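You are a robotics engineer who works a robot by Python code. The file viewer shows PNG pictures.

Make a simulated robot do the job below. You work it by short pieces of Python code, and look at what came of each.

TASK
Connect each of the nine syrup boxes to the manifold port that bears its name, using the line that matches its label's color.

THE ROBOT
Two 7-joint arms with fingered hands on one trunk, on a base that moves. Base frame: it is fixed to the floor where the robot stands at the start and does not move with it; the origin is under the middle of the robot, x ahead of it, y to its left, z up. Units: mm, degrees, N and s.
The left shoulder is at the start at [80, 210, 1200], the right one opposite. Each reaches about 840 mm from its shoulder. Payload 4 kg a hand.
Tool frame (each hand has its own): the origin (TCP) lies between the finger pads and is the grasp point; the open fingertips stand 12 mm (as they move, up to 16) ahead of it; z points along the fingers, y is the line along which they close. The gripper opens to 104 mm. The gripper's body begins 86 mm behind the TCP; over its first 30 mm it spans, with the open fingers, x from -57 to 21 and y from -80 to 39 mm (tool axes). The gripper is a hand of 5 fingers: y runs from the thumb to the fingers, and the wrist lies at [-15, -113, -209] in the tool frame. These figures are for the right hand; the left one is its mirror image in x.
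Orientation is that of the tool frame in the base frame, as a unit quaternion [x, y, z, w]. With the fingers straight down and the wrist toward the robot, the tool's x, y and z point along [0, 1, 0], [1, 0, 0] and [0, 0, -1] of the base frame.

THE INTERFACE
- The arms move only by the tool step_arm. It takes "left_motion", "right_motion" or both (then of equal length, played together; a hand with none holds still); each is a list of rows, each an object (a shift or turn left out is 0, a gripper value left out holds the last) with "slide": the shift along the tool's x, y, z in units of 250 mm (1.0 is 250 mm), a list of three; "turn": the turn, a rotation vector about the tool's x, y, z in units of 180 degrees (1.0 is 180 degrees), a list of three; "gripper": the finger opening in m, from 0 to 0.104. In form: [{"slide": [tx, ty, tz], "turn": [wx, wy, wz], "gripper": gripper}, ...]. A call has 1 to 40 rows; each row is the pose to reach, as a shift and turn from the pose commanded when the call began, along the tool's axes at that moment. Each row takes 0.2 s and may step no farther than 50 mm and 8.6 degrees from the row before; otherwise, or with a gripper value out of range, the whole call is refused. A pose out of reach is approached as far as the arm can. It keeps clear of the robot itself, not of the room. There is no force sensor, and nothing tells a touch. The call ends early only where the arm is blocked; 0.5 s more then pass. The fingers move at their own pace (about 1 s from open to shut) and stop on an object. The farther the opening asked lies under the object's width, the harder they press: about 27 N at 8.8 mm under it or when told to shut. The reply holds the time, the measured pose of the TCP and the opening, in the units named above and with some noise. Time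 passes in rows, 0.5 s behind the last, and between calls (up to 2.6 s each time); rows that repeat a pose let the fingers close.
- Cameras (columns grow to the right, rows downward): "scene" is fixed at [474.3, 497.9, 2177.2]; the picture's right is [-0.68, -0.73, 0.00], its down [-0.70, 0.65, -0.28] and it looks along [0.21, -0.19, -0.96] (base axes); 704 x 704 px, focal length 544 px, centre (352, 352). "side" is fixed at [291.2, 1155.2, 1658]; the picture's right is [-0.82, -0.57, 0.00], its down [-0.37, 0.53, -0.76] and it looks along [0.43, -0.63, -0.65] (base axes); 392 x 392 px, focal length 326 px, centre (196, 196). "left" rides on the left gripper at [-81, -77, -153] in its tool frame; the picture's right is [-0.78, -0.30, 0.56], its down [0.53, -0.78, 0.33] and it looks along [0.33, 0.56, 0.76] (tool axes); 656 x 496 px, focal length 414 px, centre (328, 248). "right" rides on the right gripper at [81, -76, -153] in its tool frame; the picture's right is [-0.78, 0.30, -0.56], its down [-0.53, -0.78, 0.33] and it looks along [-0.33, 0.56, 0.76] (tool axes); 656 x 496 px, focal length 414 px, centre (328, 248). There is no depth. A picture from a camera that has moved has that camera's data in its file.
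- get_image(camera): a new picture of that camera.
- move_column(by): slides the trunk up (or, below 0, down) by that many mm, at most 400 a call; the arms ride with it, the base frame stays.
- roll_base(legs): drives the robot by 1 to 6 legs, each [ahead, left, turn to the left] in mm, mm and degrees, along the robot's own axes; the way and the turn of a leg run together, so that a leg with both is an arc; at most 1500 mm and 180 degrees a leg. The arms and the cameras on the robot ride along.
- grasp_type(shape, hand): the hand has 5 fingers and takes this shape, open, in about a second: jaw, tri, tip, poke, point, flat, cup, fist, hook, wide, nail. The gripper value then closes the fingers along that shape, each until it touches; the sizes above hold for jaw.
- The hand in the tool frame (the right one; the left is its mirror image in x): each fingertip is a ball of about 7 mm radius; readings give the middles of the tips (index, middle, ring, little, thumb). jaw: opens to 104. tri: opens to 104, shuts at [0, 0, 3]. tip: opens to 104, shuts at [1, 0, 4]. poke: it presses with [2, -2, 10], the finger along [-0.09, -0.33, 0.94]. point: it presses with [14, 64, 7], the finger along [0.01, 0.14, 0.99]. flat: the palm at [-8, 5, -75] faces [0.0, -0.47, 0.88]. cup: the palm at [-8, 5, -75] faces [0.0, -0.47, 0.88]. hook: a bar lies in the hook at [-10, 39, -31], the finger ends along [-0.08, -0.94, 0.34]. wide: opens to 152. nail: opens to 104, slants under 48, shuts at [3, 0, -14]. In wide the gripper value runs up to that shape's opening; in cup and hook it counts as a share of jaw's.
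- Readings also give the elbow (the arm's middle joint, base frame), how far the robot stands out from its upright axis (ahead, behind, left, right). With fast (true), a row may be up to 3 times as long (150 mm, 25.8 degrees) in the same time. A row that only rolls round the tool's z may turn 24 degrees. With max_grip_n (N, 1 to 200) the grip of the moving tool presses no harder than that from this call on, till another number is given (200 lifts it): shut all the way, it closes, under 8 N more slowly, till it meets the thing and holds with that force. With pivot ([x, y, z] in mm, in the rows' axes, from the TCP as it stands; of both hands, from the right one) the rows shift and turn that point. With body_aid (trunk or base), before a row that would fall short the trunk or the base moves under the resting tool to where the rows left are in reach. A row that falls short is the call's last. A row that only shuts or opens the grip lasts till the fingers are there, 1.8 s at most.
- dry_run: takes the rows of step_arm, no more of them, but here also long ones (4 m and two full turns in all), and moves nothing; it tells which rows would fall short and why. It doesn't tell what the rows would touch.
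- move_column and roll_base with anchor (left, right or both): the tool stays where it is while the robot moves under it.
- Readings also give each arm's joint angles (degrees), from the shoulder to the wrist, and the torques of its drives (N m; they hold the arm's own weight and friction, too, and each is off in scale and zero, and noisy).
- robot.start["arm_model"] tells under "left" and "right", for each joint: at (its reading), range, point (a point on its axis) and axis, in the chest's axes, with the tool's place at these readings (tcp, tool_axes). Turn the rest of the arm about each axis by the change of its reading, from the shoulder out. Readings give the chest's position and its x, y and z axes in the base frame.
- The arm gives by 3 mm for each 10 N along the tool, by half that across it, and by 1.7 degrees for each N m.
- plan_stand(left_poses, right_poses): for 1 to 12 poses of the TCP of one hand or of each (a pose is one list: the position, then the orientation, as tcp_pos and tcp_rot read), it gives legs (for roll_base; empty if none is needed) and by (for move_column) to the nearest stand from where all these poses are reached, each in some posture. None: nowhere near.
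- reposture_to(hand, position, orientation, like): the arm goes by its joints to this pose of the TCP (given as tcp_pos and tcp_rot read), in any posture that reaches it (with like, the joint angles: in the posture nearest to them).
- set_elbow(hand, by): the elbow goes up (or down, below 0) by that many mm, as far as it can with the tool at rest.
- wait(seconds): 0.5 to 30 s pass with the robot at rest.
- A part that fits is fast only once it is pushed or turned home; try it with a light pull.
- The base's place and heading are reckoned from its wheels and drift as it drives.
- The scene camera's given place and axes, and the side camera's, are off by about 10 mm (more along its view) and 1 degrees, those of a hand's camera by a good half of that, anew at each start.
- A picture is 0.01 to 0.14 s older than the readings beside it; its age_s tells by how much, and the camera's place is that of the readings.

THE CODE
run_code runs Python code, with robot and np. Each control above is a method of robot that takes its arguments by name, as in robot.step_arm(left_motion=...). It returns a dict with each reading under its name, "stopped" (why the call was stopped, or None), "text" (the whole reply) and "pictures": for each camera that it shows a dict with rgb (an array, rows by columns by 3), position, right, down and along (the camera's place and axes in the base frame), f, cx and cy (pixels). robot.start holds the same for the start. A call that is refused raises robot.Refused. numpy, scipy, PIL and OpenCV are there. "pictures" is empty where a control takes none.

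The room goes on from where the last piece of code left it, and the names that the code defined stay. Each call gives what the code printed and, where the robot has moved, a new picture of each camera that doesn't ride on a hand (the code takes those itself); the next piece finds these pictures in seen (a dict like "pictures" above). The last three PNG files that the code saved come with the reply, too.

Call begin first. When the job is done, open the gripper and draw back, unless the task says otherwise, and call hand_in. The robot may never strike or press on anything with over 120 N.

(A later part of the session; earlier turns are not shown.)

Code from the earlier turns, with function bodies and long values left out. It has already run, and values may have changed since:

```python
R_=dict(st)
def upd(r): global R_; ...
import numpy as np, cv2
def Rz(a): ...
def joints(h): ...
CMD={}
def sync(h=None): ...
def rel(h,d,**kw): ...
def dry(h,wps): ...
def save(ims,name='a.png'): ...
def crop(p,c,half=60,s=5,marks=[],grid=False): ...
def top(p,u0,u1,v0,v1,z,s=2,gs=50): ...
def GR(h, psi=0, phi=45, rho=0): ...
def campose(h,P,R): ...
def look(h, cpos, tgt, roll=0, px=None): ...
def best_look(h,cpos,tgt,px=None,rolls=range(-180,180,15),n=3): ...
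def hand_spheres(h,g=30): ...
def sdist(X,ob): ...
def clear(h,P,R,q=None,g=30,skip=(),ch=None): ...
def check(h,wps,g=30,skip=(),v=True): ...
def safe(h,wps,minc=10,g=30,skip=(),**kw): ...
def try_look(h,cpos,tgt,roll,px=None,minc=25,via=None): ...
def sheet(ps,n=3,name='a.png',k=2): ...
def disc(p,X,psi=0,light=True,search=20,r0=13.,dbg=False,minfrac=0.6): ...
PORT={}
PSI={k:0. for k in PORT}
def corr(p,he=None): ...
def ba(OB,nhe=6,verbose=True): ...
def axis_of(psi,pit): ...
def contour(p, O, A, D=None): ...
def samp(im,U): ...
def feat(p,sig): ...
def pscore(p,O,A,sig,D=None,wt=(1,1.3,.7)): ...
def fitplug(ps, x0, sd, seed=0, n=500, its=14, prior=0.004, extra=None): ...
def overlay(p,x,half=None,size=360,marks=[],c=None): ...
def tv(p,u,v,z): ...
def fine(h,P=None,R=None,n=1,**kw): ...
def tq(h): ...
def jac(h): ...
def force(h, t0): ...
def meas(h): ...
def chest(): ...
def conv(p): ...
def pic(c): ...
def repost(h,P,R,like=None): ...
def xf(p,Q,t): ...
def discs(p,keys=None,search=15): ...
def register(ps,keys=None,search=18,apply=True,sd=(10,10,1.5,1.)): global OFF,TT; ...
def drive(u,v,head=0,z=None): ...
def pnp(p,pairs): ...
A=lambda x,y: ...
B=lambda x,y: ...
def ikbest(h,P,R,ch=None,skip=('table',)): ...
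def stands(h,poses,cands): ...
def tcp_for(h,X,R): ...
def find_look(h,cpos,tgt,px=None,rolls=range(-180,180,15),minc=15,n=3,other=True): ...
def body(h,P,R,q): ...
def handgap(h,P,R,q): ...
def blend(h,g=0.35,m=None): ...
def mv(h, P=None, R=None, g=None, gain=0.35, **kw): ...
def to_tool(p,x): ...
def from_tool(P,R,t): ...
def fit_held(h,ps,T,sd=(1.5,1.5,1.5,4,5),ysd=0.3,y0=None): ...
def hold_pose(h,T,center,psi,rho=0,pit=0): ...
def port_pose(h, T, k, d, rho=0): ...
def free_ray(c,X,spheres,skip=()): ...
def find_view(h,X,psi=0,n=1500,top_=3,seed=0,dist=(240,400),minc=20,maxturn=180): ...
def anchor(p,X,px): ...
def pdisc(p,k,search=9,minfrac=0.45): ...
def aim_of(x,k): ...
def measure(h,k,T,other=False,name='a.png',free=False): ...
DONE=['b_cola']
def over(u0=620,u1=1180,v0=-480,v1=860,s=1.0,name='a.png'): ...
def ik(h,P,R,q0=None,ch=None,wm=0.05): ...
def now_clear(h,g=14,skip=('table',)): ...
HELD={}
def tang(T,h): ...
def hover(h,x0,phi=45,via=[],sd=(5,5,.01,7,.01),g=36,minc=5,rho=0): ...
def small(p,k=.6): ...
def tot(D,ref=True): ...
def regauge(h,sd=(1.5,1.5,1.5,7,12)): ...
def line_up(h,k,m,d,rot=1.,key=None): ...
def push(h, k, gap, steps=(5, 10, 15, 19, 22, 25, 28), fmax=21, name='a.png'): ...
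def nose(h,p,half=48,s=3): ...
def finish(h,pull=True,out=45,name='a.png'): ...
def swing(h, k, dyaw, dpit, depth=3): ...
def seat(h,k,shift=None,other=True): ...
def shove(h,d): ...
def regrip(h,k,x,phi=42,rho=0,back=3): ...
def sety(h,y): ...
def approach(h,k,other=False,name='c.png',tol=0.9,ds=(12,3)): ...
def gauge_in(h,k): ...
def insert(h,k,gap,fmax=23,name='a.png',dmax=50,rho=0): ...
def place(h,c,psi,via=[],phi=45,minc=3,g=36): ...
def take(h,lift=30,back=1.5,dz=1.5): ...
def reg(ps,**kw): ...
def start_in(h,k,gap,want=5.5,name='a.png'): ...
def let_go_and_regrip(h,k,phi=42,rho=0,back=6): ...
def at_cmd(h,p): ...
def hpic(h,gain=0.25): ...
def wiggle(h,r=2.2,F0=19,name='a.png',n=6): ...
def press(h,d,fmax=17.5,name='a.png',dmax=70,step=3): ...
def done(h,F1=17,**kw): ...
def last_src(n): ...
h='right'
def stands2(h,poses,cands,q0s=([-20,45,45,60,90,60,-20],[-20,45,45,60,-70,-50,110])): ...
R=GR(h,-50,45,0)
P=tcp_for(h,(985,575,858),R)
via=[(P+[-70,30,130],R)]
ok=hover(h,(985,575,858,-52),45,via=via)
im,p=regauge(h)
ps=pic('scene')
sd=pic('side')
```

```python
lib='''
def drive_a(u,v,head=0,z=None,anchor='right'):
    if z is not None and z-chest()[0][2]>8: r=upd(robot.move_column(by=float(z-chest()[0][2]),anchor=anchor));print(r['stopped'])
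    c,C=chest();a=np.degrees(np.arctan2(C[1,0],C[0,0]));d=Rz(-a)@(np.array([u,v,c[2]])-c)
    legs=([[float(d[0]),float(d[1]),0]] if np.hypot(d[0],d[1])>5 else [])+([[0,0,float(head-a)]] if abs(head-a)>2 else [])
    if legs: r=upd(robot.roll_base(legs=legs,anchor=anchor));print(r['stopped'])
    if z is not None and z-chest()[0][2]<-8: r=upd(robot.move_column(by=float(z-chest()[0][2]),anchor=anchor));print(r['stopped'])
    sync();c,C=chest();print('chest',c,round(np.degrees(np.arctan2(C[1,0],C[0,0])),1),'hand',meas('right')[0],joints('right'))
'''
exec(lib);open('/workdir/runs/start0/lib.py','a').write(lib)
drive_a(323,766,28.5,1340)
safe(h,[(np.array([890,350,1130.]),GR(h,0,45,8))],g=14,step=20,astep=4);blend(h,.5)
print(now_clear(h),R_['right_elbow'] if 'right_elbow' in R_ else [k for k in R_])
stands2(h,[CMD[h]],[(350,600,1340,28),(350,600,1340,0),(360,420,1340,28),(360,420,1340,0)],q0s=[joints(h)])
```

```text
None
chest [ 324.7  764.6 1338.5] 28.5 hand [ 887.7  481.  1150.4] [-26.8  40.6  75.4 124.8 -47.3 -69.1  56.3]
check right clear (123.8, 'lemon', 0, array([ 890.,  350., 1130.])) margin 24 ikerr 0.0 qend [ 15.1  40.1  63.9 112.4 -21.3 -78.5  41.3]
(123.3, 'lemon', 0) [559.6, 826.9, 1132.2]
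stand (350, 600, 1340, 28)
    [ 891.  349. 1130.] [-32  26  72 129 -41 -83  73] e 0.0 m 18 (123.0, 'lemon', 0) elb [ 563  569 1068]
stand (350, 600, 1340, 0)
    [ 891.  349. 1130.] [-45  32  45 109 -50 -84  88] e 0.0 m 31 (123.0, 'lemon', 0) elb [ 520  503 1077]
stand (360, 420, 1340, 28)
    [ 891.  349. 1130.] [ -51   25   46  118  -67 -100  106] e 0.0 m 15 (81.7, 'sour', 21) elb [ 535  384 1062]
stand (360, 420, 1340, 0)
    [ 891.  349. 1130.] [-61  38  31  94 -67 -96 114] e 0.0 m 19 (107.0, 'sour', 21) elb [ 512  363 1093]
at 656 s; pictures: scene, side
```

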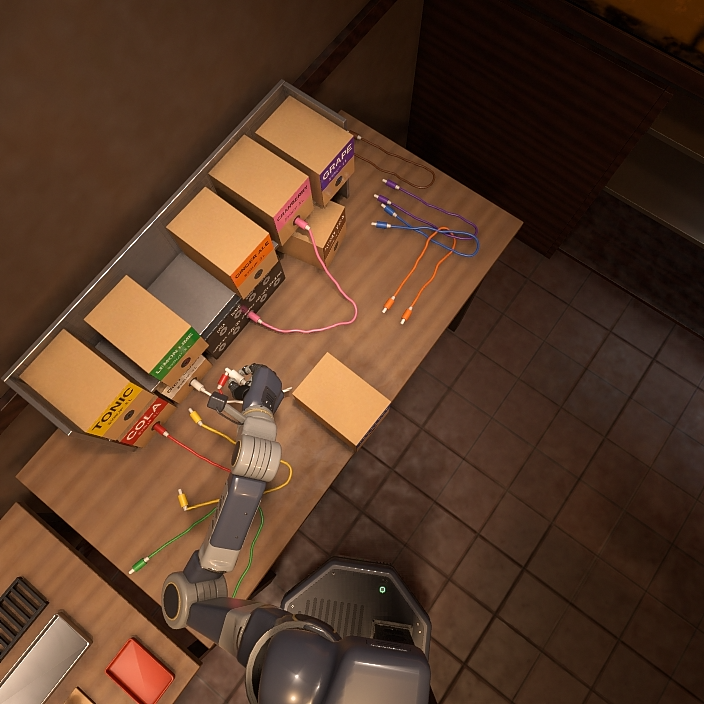

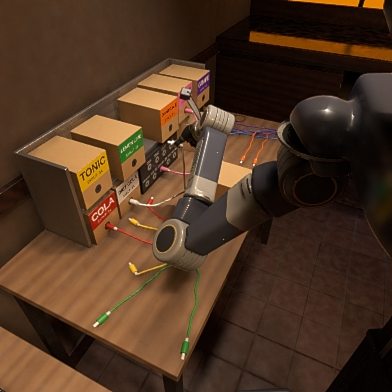

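```python
drive_a(335,630,0)
safe(h,[(np.array([915,250,1085.]),GR(h,0,45,10))],g=14,step=20,astep=4);blend(h,.5)
drive_a(368,400,0)
im,p=regauge(h);ps=pic('scene');reg([p],search=22)
save([im,small(p,.8)],'a.png');save([top(ps,600,1100,-100,660,858,s=1.3)],'b.png')
```

```text
None
chest [ 336.2  628.6 1339.6] -0.5 hand [ 888.3  344.8 1130. ] [-53.8  46.6  67.5 107.5 -56.7 -68.4  74.3]
check right clear (97.4, 'sour', 10, array([ 915.,  250., 1085.])) margin 42 ikerr 0.0 qend [-29.9  39.8  60.3  96.9 -37.4 -65.4  68. ]
None
chest [ 369.8  391.  1340.5] -0.5 hand [ 919.4  240.3 1083.2] [-73.2  43.8  69.1  98.8 -69.6 -69.3 101.4]
gauge T [ 0.3 -0.4  6.3] (42.3, -1.0) score 0.28 w 8.9 x [ 923.8  241.3 1079.     0.5    2.8]
register [ 0.8 14.4 -0.8  0.8] n 9 res med 0.5 max 1.0 []
at 671 s; pictures: scene, side, a.png, b.png
```

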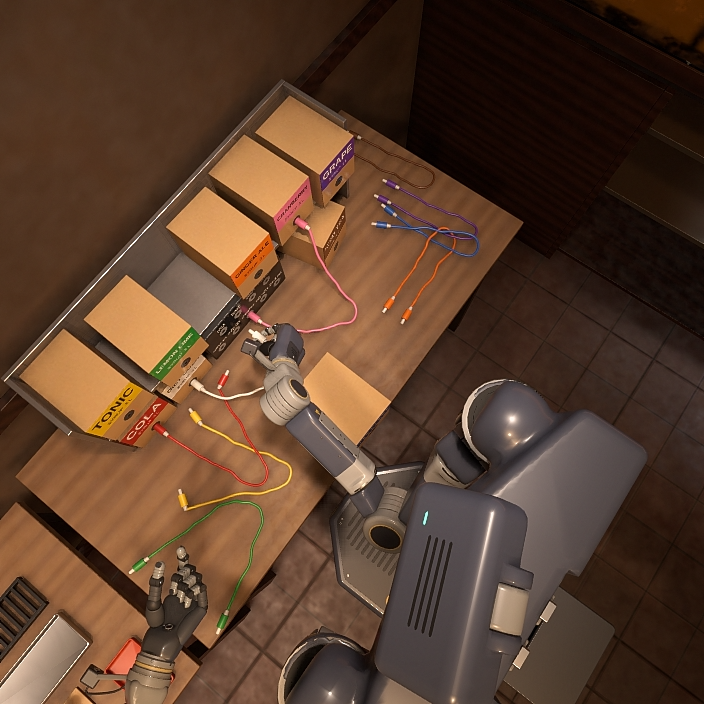

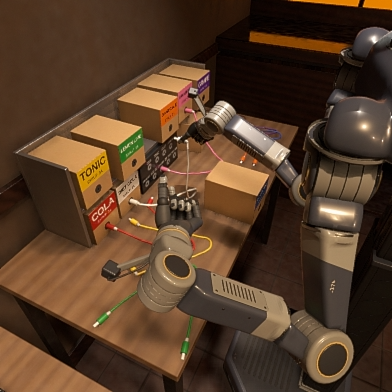

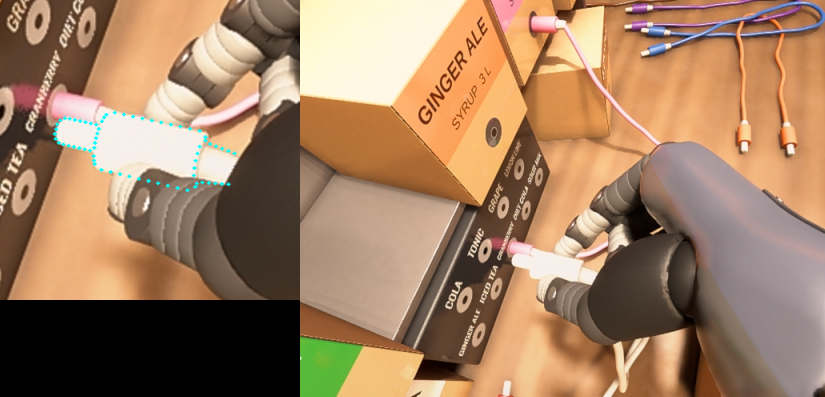

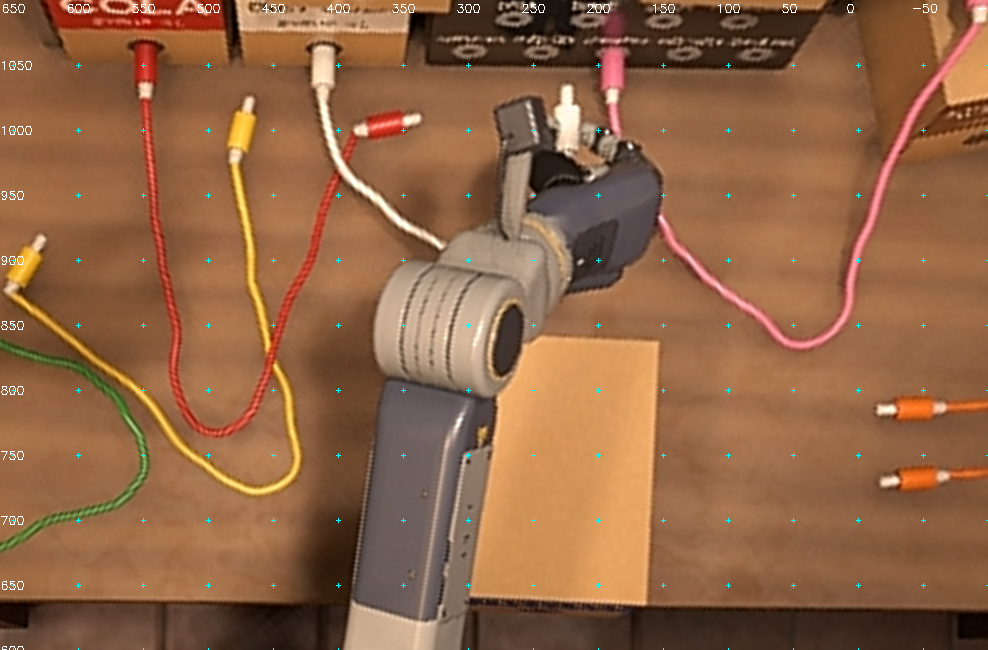

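```python
print(meas('left')[0],joints('left'))
Pl,Rl=CMD['left']
for roll in (0,30,-30,60,-60):
    P,R=look('left',(850,640,1120),(900,290,940),roll);print(roll,P,check('left',[(P,R)],v=False))
sd=pic('side');save([crop(sd,(190,165),45,6)],'a.png')
```

```text
[ 744.7  654.4 1236.3] [100.8  35.7 -61.4 106.8 117.4 -97.3 136.7]
0 [910.  518.6 987.7] (59.2, 12.85976832574049, 0.00517650421640435)
30 [ 935.7  508.9 1013.6] (52.5, 2.842170943040401e-14, 203.59297193032023)
-30 [874.1 519.5 976. ] (91.1, 12.498378815883314, 0.005561039661505934)
60 [ 944.4  493.1 1046.8] (65.3, 2.842170943040401e-14, 156.2715928720542)
-60 [837.6 511.4 981.6] (89.5, 12.063701965390223, 0.006114485082866537)
at 671 s; pictures: a.png
```

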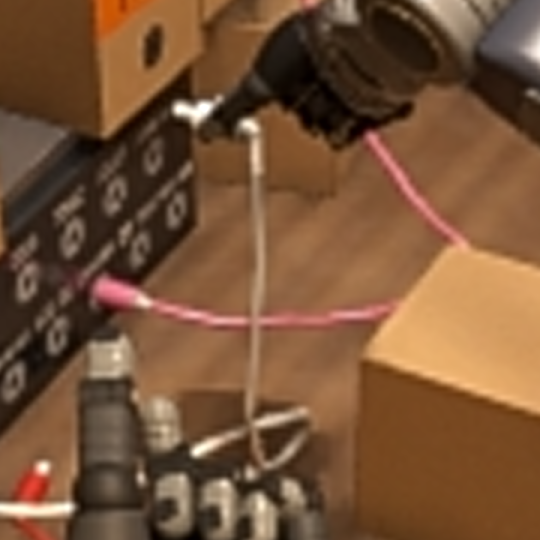

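```python
k='m_diet';T=HELD[h]['T'];print(tang(T,h))
for rho in (8,12,16):
    P,R=port_pose(h,T,k,22,rho);print(rho,check(h,[(P+[-45,15,110],R),(P+[-8,0,35],R),(P,R)],g=14,v=False))
P,R=port_pose(h,T,k,22,14)
safe(h,[(P+[-45,15,110],R),(P+[-8,0,35],R)],g=14,step=16,astep=4);blend(h,.6)
im,p=regauge(h);ps=pic('scene');sd=pic('side')
save([im,small(p,.8),crop(sd,(185,175),45,4)],'a.png');print(now_clear(h),joints(h))
```

```text
(42.3, -1.0)
8 (20.0, 38.554439038704686, 0.0038587964948476076)
12 (19.5, 38.7393191950988, 0.0033924205339922312)
16 (18.6, 38.93511643886579, 0.0029626889028651214)
check right clear (40.4, 'sour', 22, array([986.1, 138.1, 923.2])) margin 39 ikerr 0.0 qend [-34.8  27.6  47.3  71.4 -46.6 -54.8 110.2]
gauge T [ 0.6 -0.5  6.5] (43.0, 1.1) score 0.34 w 7.9 x [990.2 138.5 919.4  -2.5  -1.3]
(41.9, 'sour', 15) [-46.1  37.9  73.6  72.2 -57.1 -45.6 100.3]
at 675 s; pictures: scene, side, a.png
```

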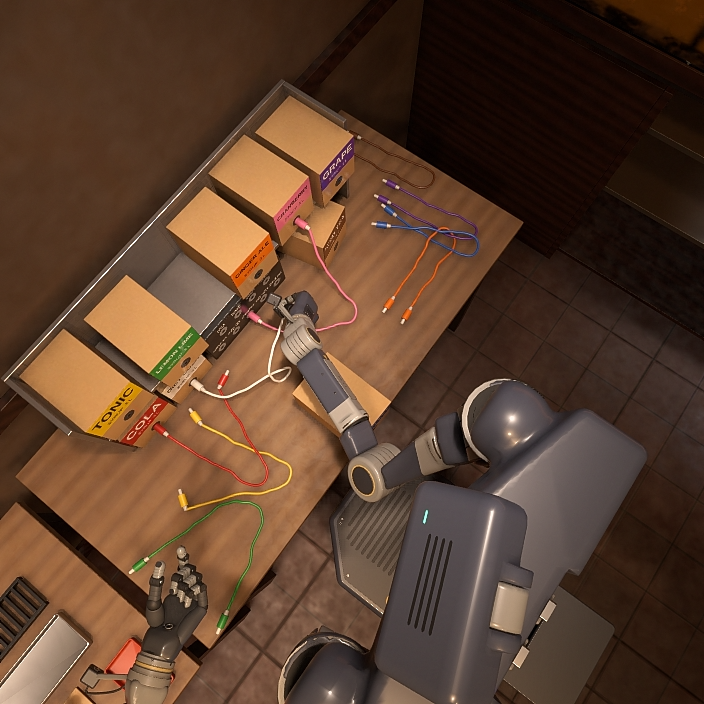

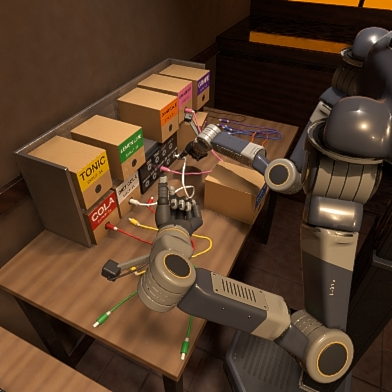

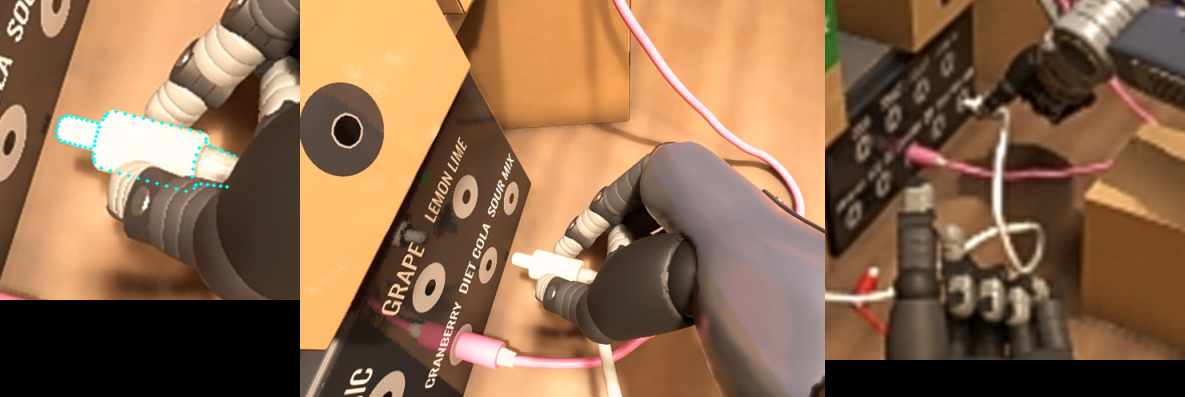

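```python
T=HELD[h]['T'];P,R=port_pose(h,T,k,22,14)
safe(h,[(P,R)],g=14,step=10,astep=3);blend(h,.6)
e=approach(h,k);print(e)
```

```text
check right clear (18.8, 'table', 1, array([993.7, 137.9, 888. ])) margin 62 ikerr 0.0 qend [-41.2  34.   68.1  64.4 -55.7 -40.1 105.4]
own: shift [ 0.4 -0.1  0.2] tip-port [-22.2   0.6   0.9] yaw -0.2 pitch -0.0 score 0.35 T [ 0.6 -0.5  6.5] frac 1.00
own: shift [ 0.3 -0.3  0.2] tip-port [-11.9  -0.7   0.2] yaw -0.1 pitch 0.6 score 0.36 T [ 0.7 -0.5  6.5] frac 1.00
own: shift [0.3 0.2 0.1] tip-port [-3.1  0.4 -0.5] yaw -0.2 pitch 0.1 score 0.32 T [ 0.6 -0.5  6.4] frac 0.90
clear (20.9, 'rack', 0)
[-3.1  0.4 -0.5]
at 678 s; pictures: scene, side, c.png
```

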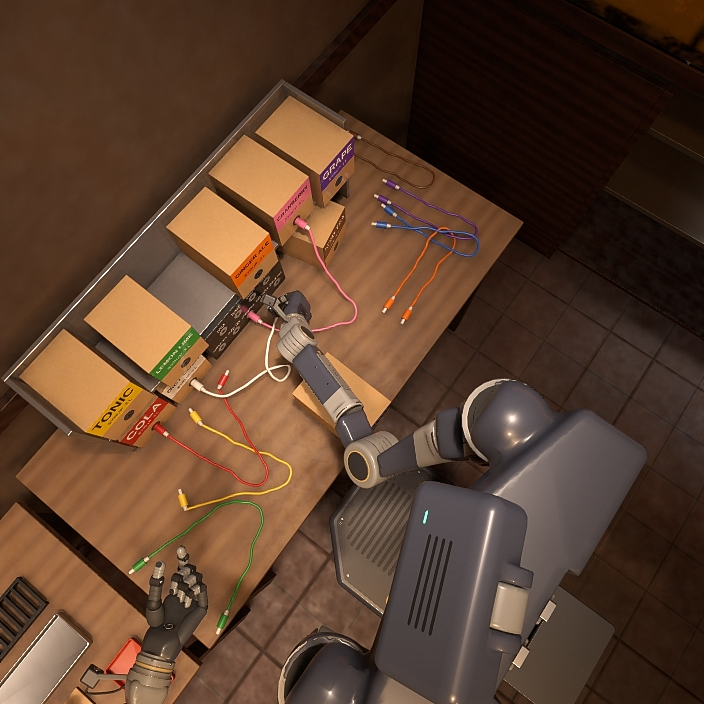

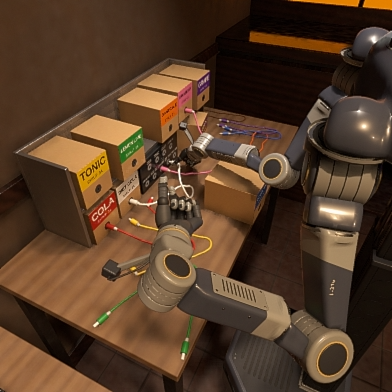

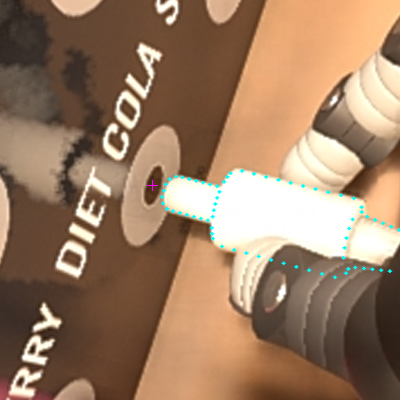

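```python
home=insert(h,k,-e[0])
if home: done(h,name='b.png')
print(DONE)
```

```text
cmd 4 adv 2.6 F [ 7.5 -0.1 -1.9]
      depth 1.1 (off 7.5 px) yaw 4.8 pitch -1.3 s 0.31 T [-0.6 -0.6  5.8]
cmd 7 adv 3.6 F [10.3 -0.6 -1.1]
      depth 1.6 (off 9.6 px) yaw 6.8 pitch -2.0 s 0.30 T [-1.3 -0.6  5.8]
NOT home bias [0.  0.5 0.4]
['b_cola', 'm_cran', 'b_cran', 'b_diet']
at 680 s; pictures: scene, side, a.png
```

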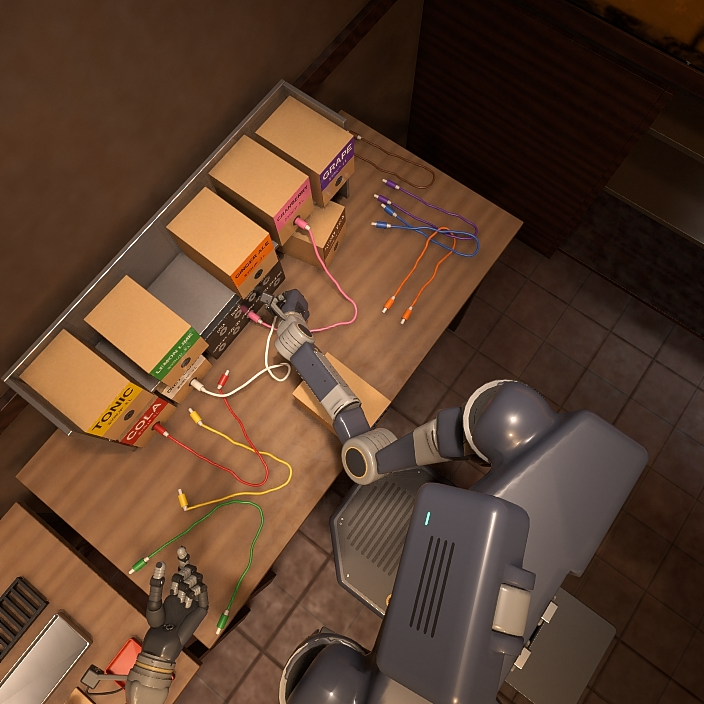

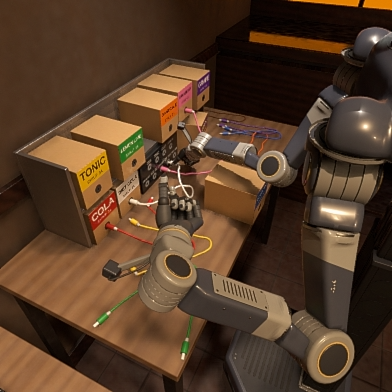

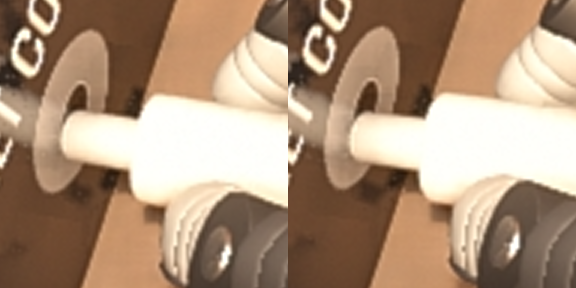

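```python
H=HELD[h];H['P0']=H['Pb'];shove(h,-5);blend(h,.3)
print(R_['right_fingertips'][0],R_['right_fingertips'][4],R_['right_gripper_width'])
m=measure(h,k,H['T'],name='c.png')
print(last_src('find_view'));print(last_src('sety'))
V=find_view('left',PORT[k]-[8,0,0],PSI[k]);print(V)
```

```text
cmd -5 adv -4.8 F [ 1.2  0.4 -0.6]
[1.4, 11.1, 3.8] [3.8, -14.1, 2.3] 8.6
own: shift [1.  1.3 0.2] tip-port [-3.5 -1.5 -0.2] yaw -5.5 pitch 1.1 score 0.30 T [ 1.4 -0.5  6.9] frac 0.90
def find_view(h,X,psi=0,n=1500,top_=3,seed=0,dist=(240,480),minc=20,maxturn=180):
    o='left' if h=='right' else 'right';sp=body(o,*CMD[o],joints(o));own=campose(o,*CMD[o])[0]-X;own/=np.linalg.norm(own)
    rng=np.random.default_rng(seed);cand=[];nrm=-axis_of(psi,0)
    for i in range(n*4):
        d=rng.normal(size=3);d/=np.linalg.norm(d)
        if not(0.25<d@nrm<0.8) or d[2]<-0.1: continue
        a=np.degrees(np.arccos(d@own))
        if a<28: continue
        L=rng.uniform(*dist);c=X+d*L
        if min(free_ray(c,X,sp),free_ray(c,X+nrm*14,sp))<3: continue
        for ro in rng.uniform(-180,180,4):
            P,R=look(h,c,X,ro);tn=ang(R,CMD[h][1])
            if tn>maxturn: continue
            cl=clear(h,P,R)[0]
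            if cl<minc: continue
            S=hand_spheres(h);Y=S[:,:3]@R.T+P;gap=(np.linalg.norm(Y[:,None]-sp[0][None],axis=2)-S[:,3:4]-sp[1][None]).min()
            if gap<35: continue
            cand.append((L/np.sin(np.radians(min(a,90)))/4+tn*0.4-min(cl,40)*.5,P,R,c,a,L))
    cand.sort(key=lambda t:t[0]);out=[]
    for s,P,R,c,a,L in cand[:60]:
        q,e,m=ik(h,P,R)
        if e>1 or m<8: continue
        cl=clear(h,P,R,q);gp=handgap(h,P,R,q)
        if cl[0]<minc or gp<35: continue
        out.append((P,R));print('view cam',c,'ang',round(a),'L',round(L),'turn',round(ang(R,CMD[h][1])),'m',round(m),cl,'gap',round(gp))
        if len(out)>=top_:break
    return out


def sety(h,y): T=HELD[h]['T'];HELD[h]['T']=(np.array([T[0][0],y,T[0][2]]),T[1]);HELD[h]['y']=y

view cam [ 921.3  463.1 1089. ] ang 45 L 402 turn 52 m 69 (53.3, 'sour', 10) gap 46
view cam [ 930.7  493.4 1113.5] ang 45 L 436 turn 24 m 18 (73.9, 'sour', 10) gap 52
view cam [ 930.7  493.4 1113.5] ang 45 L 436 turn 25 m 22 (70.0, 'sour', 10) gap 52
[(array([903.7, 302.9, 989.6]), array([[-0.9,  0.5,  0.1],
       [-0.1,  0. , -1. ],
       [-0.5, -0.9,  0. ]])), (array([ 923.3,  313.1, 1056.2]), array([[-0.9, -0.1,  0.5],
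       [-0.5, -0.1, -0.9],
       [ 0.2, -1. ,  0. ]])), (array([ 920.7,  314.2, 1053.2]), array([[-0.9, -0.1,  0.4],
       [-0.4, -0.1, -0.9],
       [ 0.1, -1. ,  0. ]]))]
at 681 s; pictures: scene, side, c.png
```

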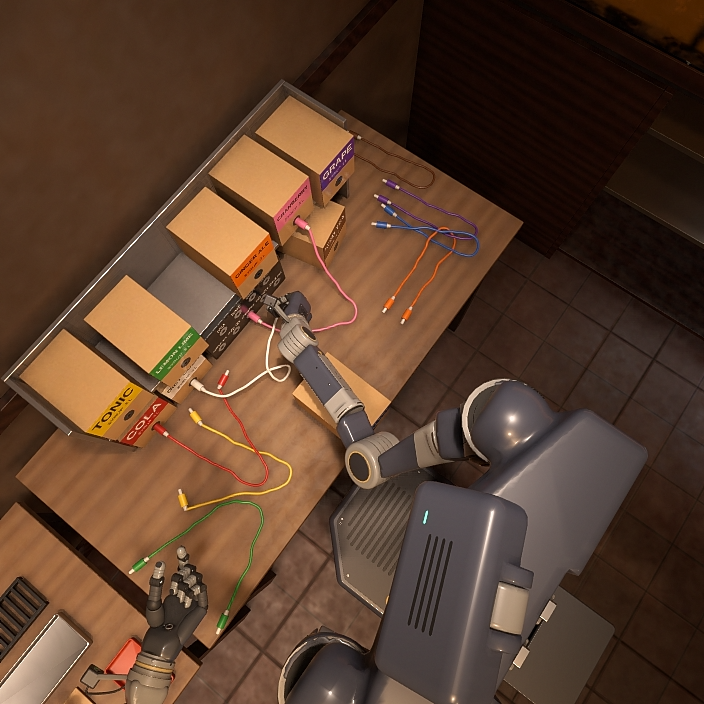

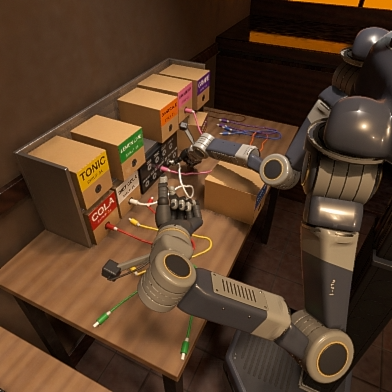

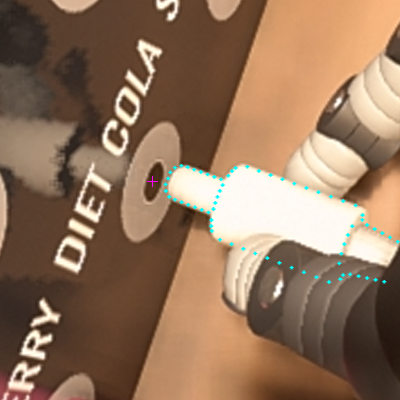

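```python
safe('left',[(V[1][0]+[-40,120,80],V[1][1]),V[1]],minc=20);blend('left',.5)
ys=[]
for i in range(4):
    upd(robot.wait(seconds=.5));ft=R_['right_fingertips'];ys.append((ft[0][1]+ft[4][1])/2)
print(ys)
sety(h,float(np.mean(ys)))
m=measure(h,k,H['T'],other=True,name='c.png')
```

```text
check left clear (73.9, 'sour', 10, array([ 923.3,  313.1, 1056.2])) margin 13 ikerr 0.0 qend [ 17.9  34.  -51.4  80.4  60.5 -56.9 149.5]
[-1.3500000000000005, -1.3500000000000005, -1.3500000000000005, -1.3500000000000005]
own: shift [0.4 0.4 0.1] tip-port [-5.9  1.5 -0.5] yaw 1.2 pitch -0.3 score 0.32 T [ 0.5 -1.2  5.1] frac 0.96
two: shift [-3.3  0.4 -2.4] tip-port [-6.7  1.8  1.8] yaw 1.0 pitch -0.2 score 0.30 T [ 1.4 -2.2  3. ]
at 686 s; pictures: scene, side, c.png
```

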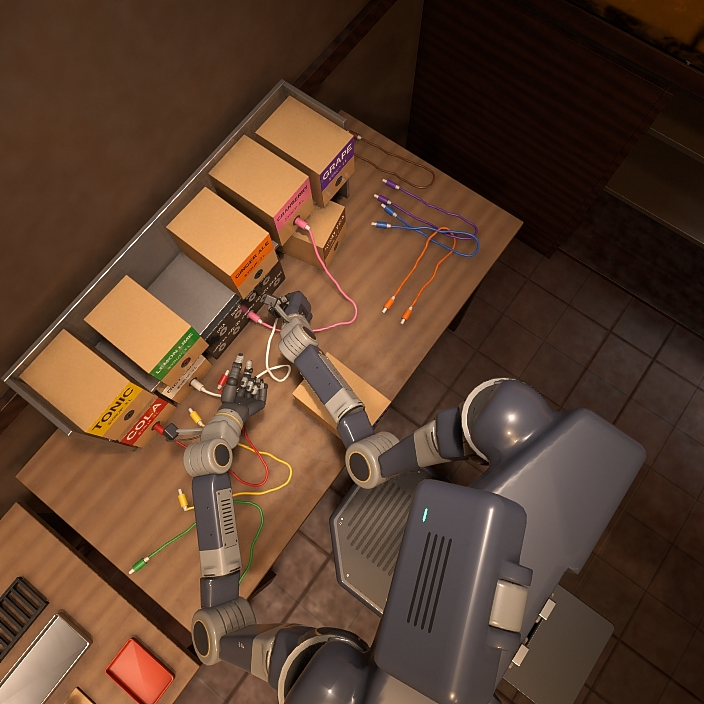

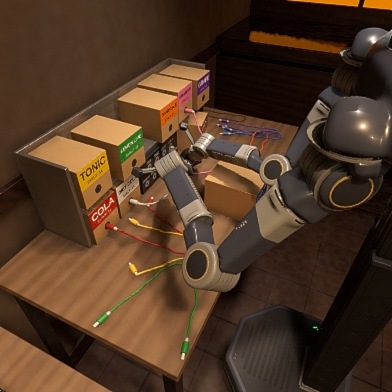

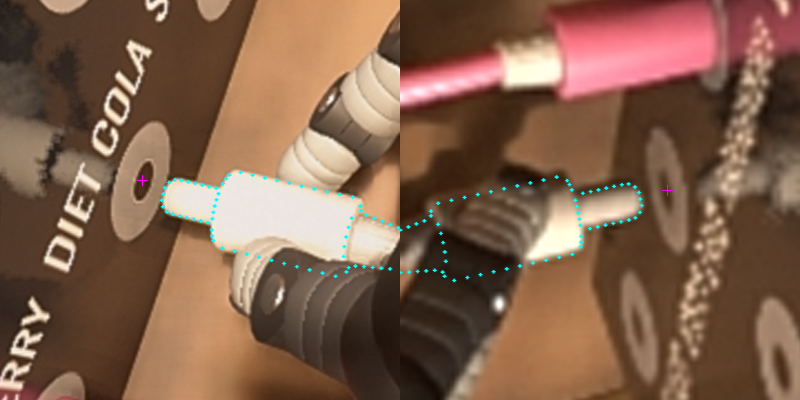

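```python
H['T']=m['T2'];sety(h,-2.0)
e=approach(h,k,other=True,ds=(6,3),tol=0.8);print(e)
if np.hypot(e[1],e[2])<1.2:
    home=insert(h,k,-e[0])
    if home: done(h,name='b.png')
print(DONE)
```

```text
own: shift [0.4 0.3 0.1] tip-port [-6.5  1.7  1.1] yaw 1.1 pitch -0.3 score 0.32 T [ 1.2 -2.   3.4] frac 0.96
two: shift [-3.3  0.4 -2.4] tip-port [-6.8  1.8  1.9] yaw 1.0 pitch -0.3 score 0.31 T [ 1.5 -2.3  2.7]
own: shift [ 0.1 -0.2  0.1] tip-port [-6.3 -0.4 -0.9] yaw 1.2 pitch -0.3 score 0.34 T [ 1.2 -2.   3.4] frac 1.00
two: shift [-3.3  0.4 -2.4] tip-port [-6.6 -0.4 -0.2] yaw 1.0 pitch -0.2 score 0.31 T [ 1.4 -2.3  2.8]
own: shift [-0.2 -1.1  0.1] tip-port [-2.8 -1.6 -0.5] yaw 1.0 pitch -0.2 score 0.32 T [ 1.3 -2.   3.6] frac 0.90
two: shift [-3.4  0.4 -2.4] tip-port [-3.2 -1.5  0.6] yaw 0.9 pitch -0.2 score 0.30 T [ 1.7 -2.4  2.5]
own: shift [-0.2 -0.2 -0.1] tip-port [-2.5  0.9 -0.9] yaw 0.9 pitch -0.1 score 0.31 T [ 1.3 -2.   3.6] frac 0.89
two: shift [-3.2  0.4 -2.3] tip-port [-3.   1.1  0.7] yaw 1.0 pitch -0.1 score 0.30 T [ 1.9 -2.6  2.2]
own: shift [ 0.1 -0.1  0. ] tip-port [-2.6 -0.4 -1.9] yaw 0.9 pitch -0.2 score 0.31 T [ 1.2 -1.9  3.7] frac 0.90
two: shift [-3.2  0.3 -2.1] tip-port [-3.  -0.3 -0.9] yaw 0.9 pitch -0.1 score 0.30 T [ 1.5 -2.3  2.8]
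own: shift [ 0.1 -0.4  0.1] tip-port [-3.1 -0.1 -1.2] yaw 1.0 pitch -0.3 score 0.31 T [ 1.1 -1.9  3.7] frac 0.91
two: shift [-3.3  0.4 -2.3] tip-port [-3.4  0.  -0.3] yaw 0.9 pitch -0.2 score 0.30 T [ 1.5 -2.3  2.9]
clear (19.1, 'rack', 0)
[-3.4  0.  -0.3]
cmd 4 adv 4.1 F [ 3.9  0.9 -0.3]
      depth 5.4 (off 0.6 px) yaw 1.7 pitch 1.7 s 0.28 T [ 1.5 -1.8  3.6]
cmd 7 adv 7.4 F [ 8.2 -0.5 -3. ]
      depth 7.6 (off 0.4 px) yaw 0.7 pitch 3.3 s 0.27 T [ 1.3 -1.7  3.4]
cmd 10 adv 10.0 F [10.8 -0.2 -2.2]
      depth 9.9 (off 0.2 px) yaw 1.0 pitch 2.7 s 0.21 T [ 1.4 -1.6  3.3]
cmd 13 adv 10.3 F [14.  -0.  -2.6]
      depth 10.9 (off 0.5 px) yaw 1.2 pitch 3.4 s 0.20 T [ 1.1 -1.5  3.3]
cmd 16 adv 10.2 F [16.4  0.8 -2.8]
      depth 11.6 (off 0.2 px) yaw 1.1 pitch 3.4 s 0.20 T [ 0.9 -1.4  3.2]
cmd 19 adv 14.2 F [9.7 2.6 2. ]
      depth 15.1 (off 0.2 px) yaw 1.5 pitch 3.8 s 0.18 T [ 0.9 -1.2  3.1]
HOME bias [0.  3.3 3.6]
cmd 22.2 adv 14.7 F [22.8 -1.2 -4.8]
      depth 15.6 (off 0.2 px) yaw 1.3 pitch 4.2 s 0.19 T [ 0.3 -1.2  2.9]
eased [-2.9  1.2  0.4] adv 14.4
pull [-5.8  2.4  0.6] adv 14.2
['b_cola', 'm_cran', 'b_cran', 'b_diet', 'm_diet']
at 698 s; pictures: scene, side, c.png, a.png, b.png
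```

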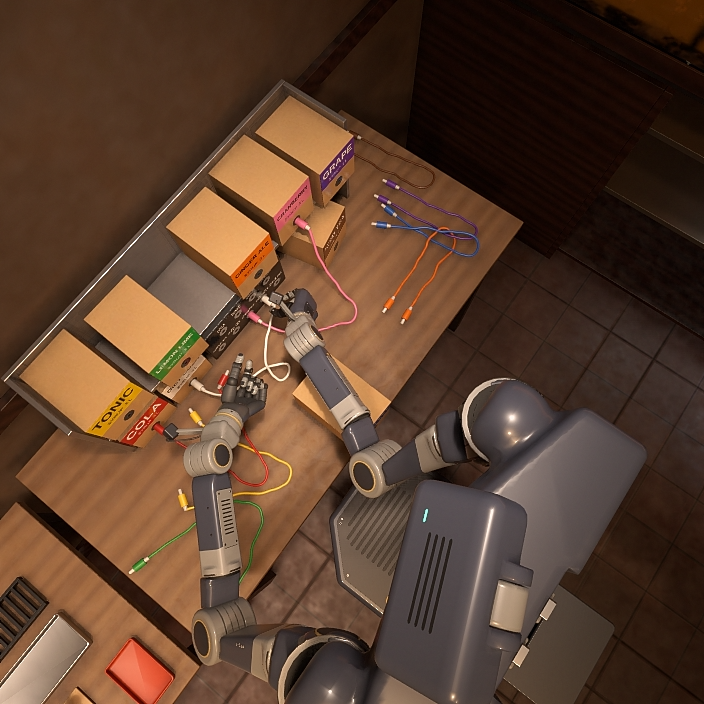

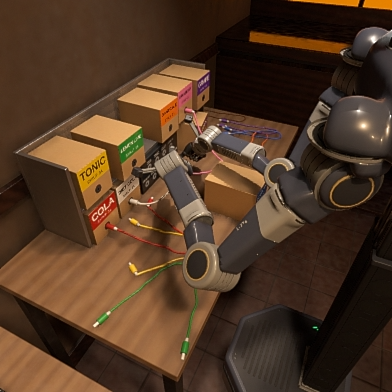

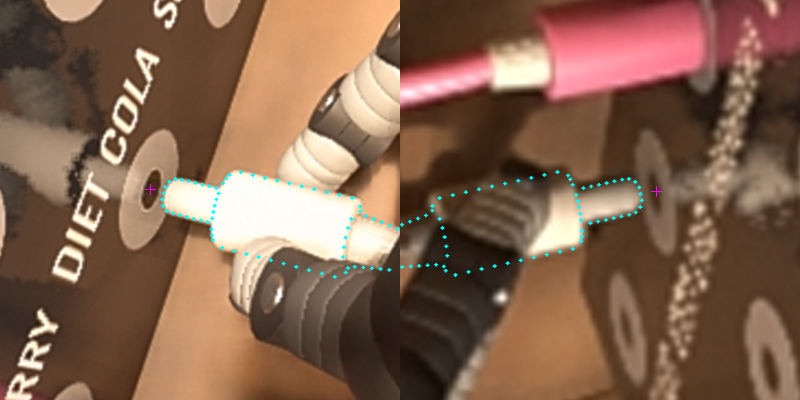

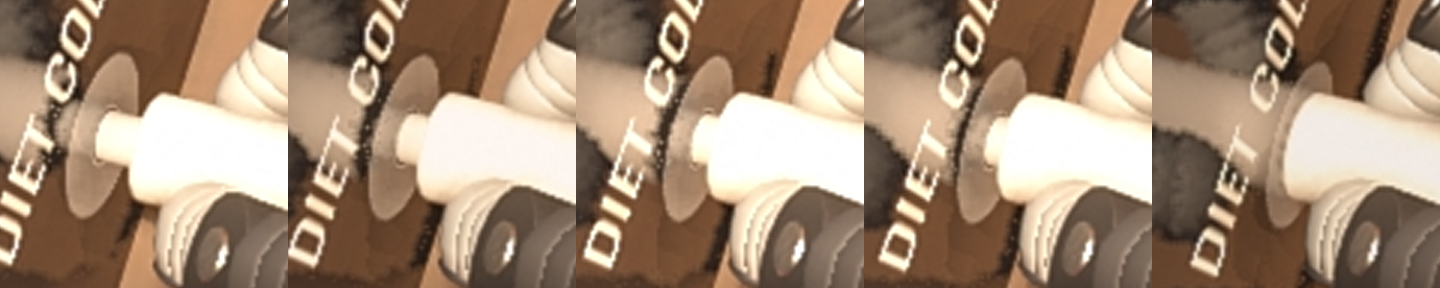

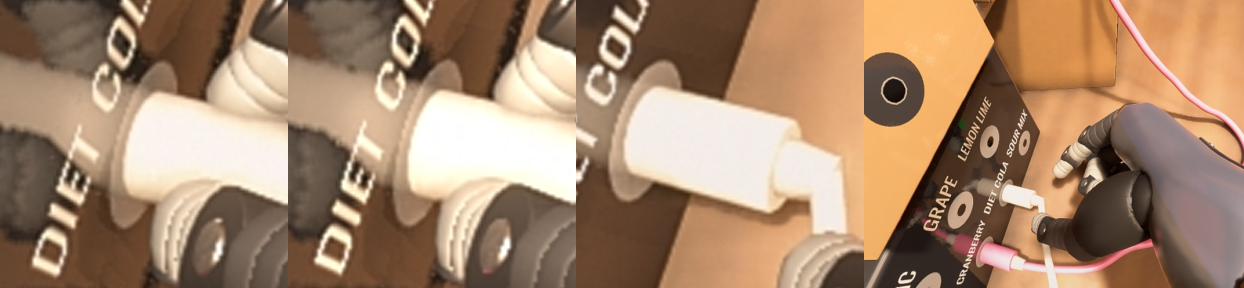

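```python
safe('left',[(Pl,Rl)],minc=20);blend('left',.5)
safe(h,[(CMD[h][0]+[-25,10,60],CMD[h][1]),(np.array([900,170,1130.]),GR(h,10,40,10))],step=20,minc=10);blend(h,.5)
Tn=(np.array([1.,-1,3.3]),GR(h,0,45).T@np.array([1.,0,0]))
def pk(x,phi=45,rho=0,h='right'):
    R=GR(h,x[2],phi,rho);return (tcp_for(h,(x[0],x[1],858),R),R)
stands2(h,[pk((937,-215,32)),pk((945,-266,-5)),pk((786,-52,90)),port_pose(h,Tn,'m_sour',20,10),port_pose(h,Tn,'m_ginger',20,10)],[(370,240,1320,0),(370,330,1320,0)],q0s=[joints(h)])
over(600,1260,-480,700,1.1)
```

```text
check left clear (90.7, 'sour', 10, array([ 906.4,  343. , 1070.9])) margin 11 ikerr 0.0 qend [  92.    29.6  -48.5  106.1  112.2 -104.3  139.6]
check right clear (49.6, 'sour', 15, array([981.2, 138.4, 946.3])) margin 25 ikerr 0.0 qend [-40.6  31.7  40.4 112.4 -40.9 -90.5  76.5]
stand (370, 240, 1320, 0)
    [ 935. -216.  859.] [  0  29  68  61  27 -43 -14] e 0.1 m 59 (81.1, 'tea', 2) elb [ 589   49 1056]
    [ 942. -266.  859.] [-11  32  69  59 -48 -19  79] e 0.0 m 57 (76.1, 'sour', 21) elb [ 595   76 1062]
    [786. -55. 859.] [-84 -18 112  72  74 -73 -32] e 0.1 m 23 (148.2, 'tea', 5) elb [ 420  -55 1033]
    [997.  85. 884.] [-49  34  55  59 -71 -52 132] e 0.0 m 40 (11.6, 'sour', 17) elb [ 540  162 1067]
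    [998. 300. 886.] [-45  59  37   7 -88 -67 172] e 3.3 m 0 (35.4, 'rack', 0) elb [ 618  214 1155]
stand (370, 330, 1320, 0)
    [ 935. -216.  859.] [ 22  43  71  43  19 -47 -30] e 0.1 m 41 (81.1, 'tea', 2) elb [ 640   61 1098]
    [ 942. -266.  859.] [ 13  38  58  44 -33 -15  58] e 0.0 m 42 (69.9, 'sour', 21) elb [ 625   96 1079]
    [786. -55. 859.] [-95 -32 124  54  84 -76 -41] e 0.1 m 12 (148.2, 'tea', 5) elb [ 444  -28 1059]
    [997.  85. 884.] [-44  33  63  65 -63 -43 116] e 0.0 m 56 (11.6, 'sour', 17) elb [ 547  239 1063]
    [998. 300. 886.] [-50  44  43  39 -79 -63 152] e 0.1 m 20 (35.4, 'rack', 0) elb [ 566  280 1095]
at 704 s; pictures: scene, side, a.png
```

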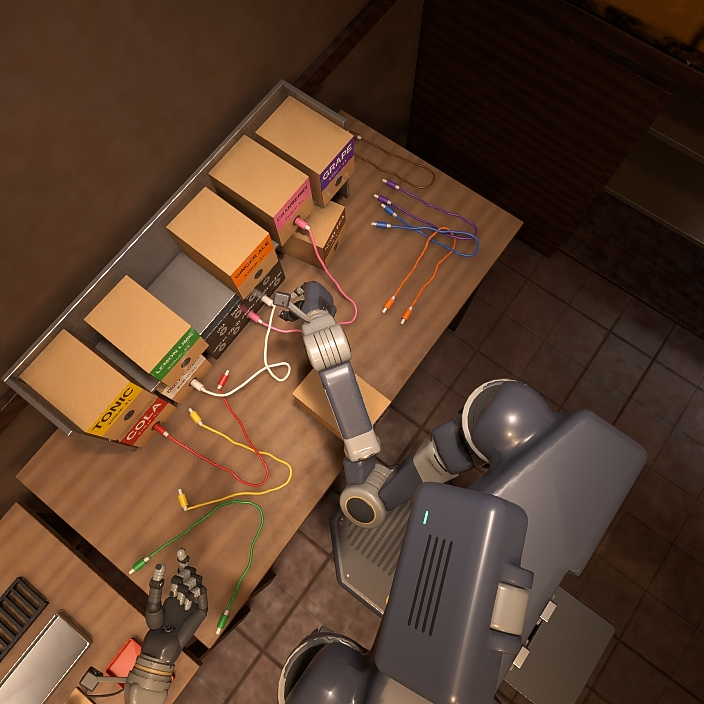

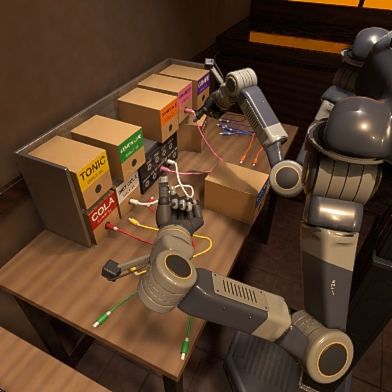

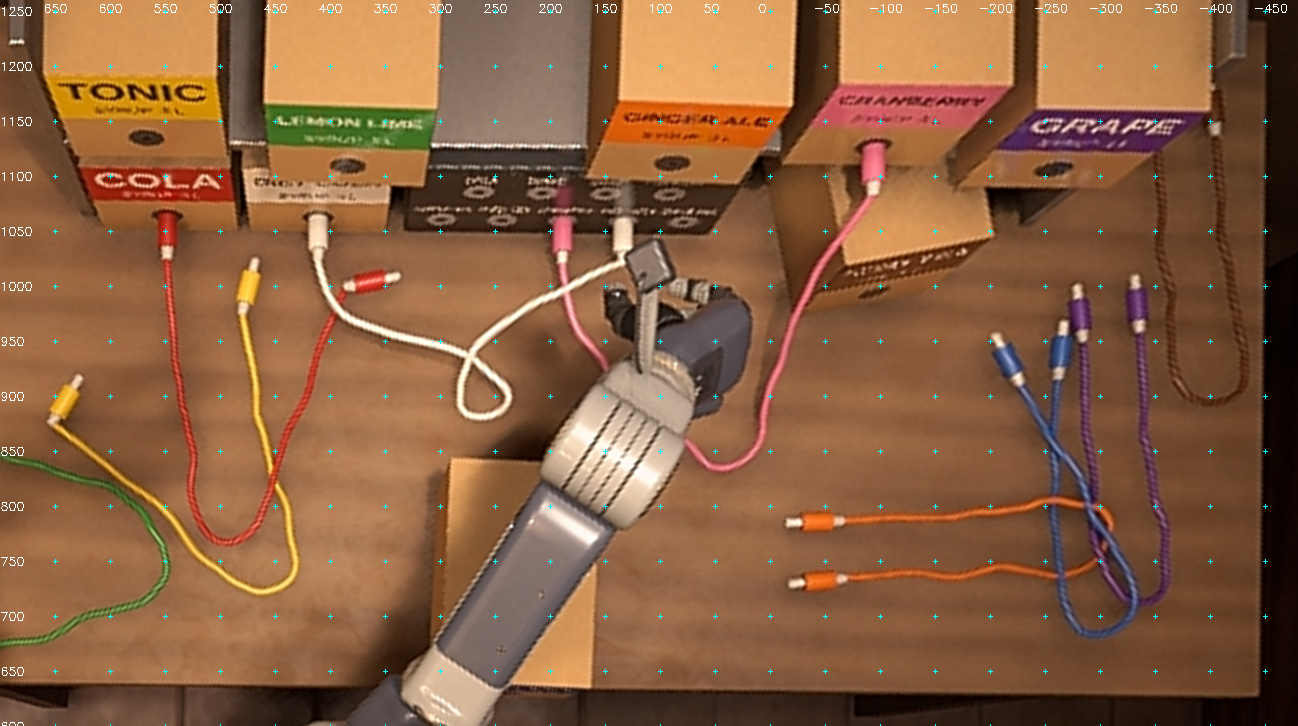

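```python
drive(370,335,0,1325)
p1=pic(h);reg([p1],search=22)
p2=None
for roll in (-60,-30,0,-90):
    p2=try_look(h,(800,-120,1190),(870,-270,858),roll,minc=30)
    if p2: break
print(joints(h));save([p2['rgb']],'a.png');save([top(p2,660,1030,-400,-140,856,s=2.6)],'b.png')
```

```text
chest [ 367.1  332.3 1327.8] 0.5
register [-2.7 -0.7  1.4 -0.9] n 7 res med 0.9 max 1.9 []
[ 14.5  50.5  52.1  85.3 -33.1 -89.7 -34.6]
at 709 s; pictures: scene, side, a.png, b.png
```

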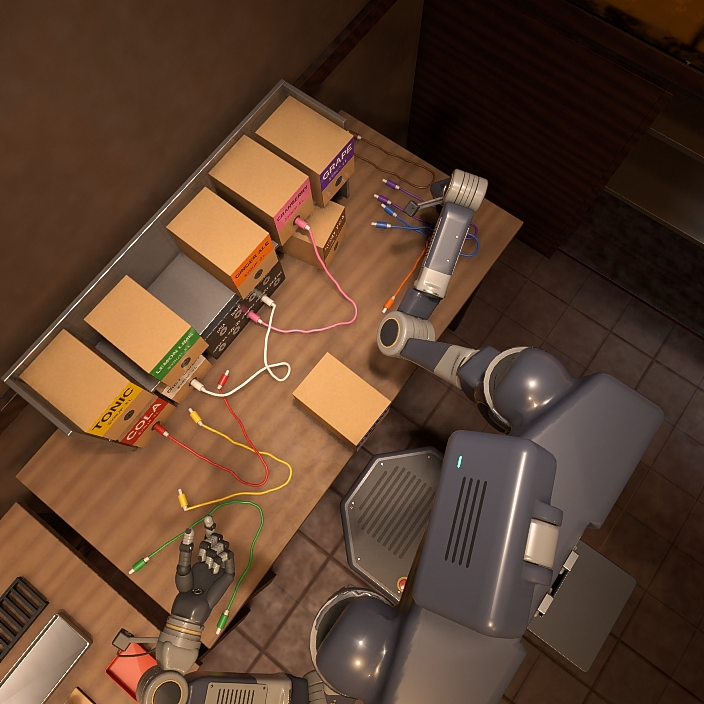

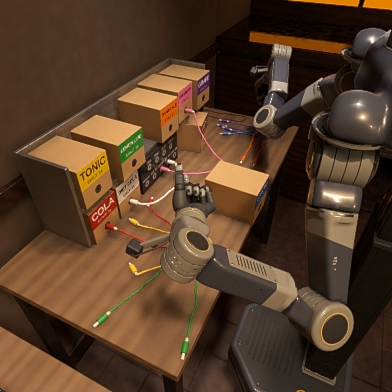

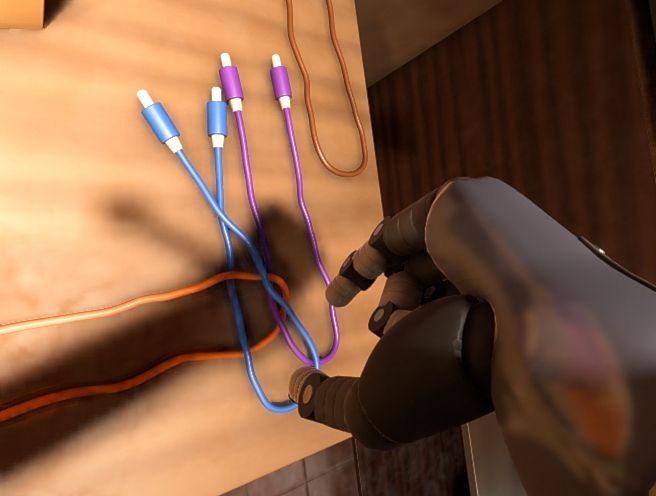

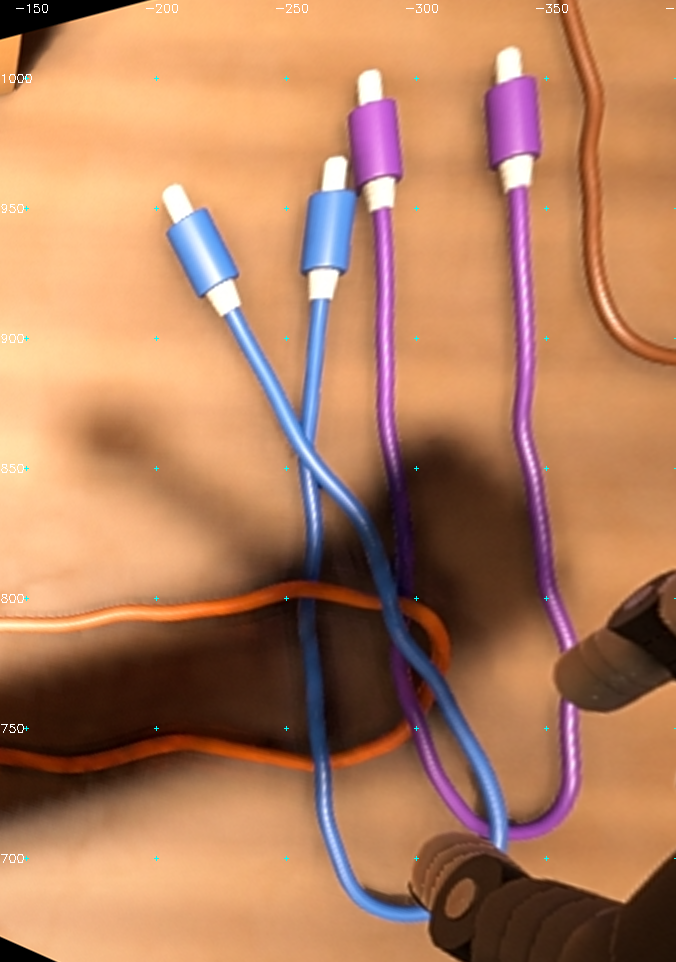

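```python
R=GR(h,27,45);P=tcp_for(h,(935,-217,858),R)
ok=hover(h,(935,-217,858,27),45,via=[(P+[-70,-20,130],R)]);print(ok)
if ok: take(h,lift=40,back=2)
```

```text
check right clear (35.2, 'table', 1, array([ 912.9, -228.3,  901.4])) margin 28 ikerr 0.0 qend [ 25.2  34.9  48.9  54.4  25.7 -47.1 -10.5]
hover [ 929.6 -215.8  858.    26.9    0. ] 0.43 [ 929.2 -217.9  858.    27.6    0. ] 0.52 clear (91.8, 'tea', 2)
True
down [1.5 0.2 1.9] [ 1.2  0.9 -3.1]
y raw -0.3 tips [-1.3 -2. ] gap 24.9
held w 5.7 3.9 T [ 0.3 -1.2  4.8] (41.0, -3.9) score 0.43
at 719 s; pictures: scene, side, a.png
```

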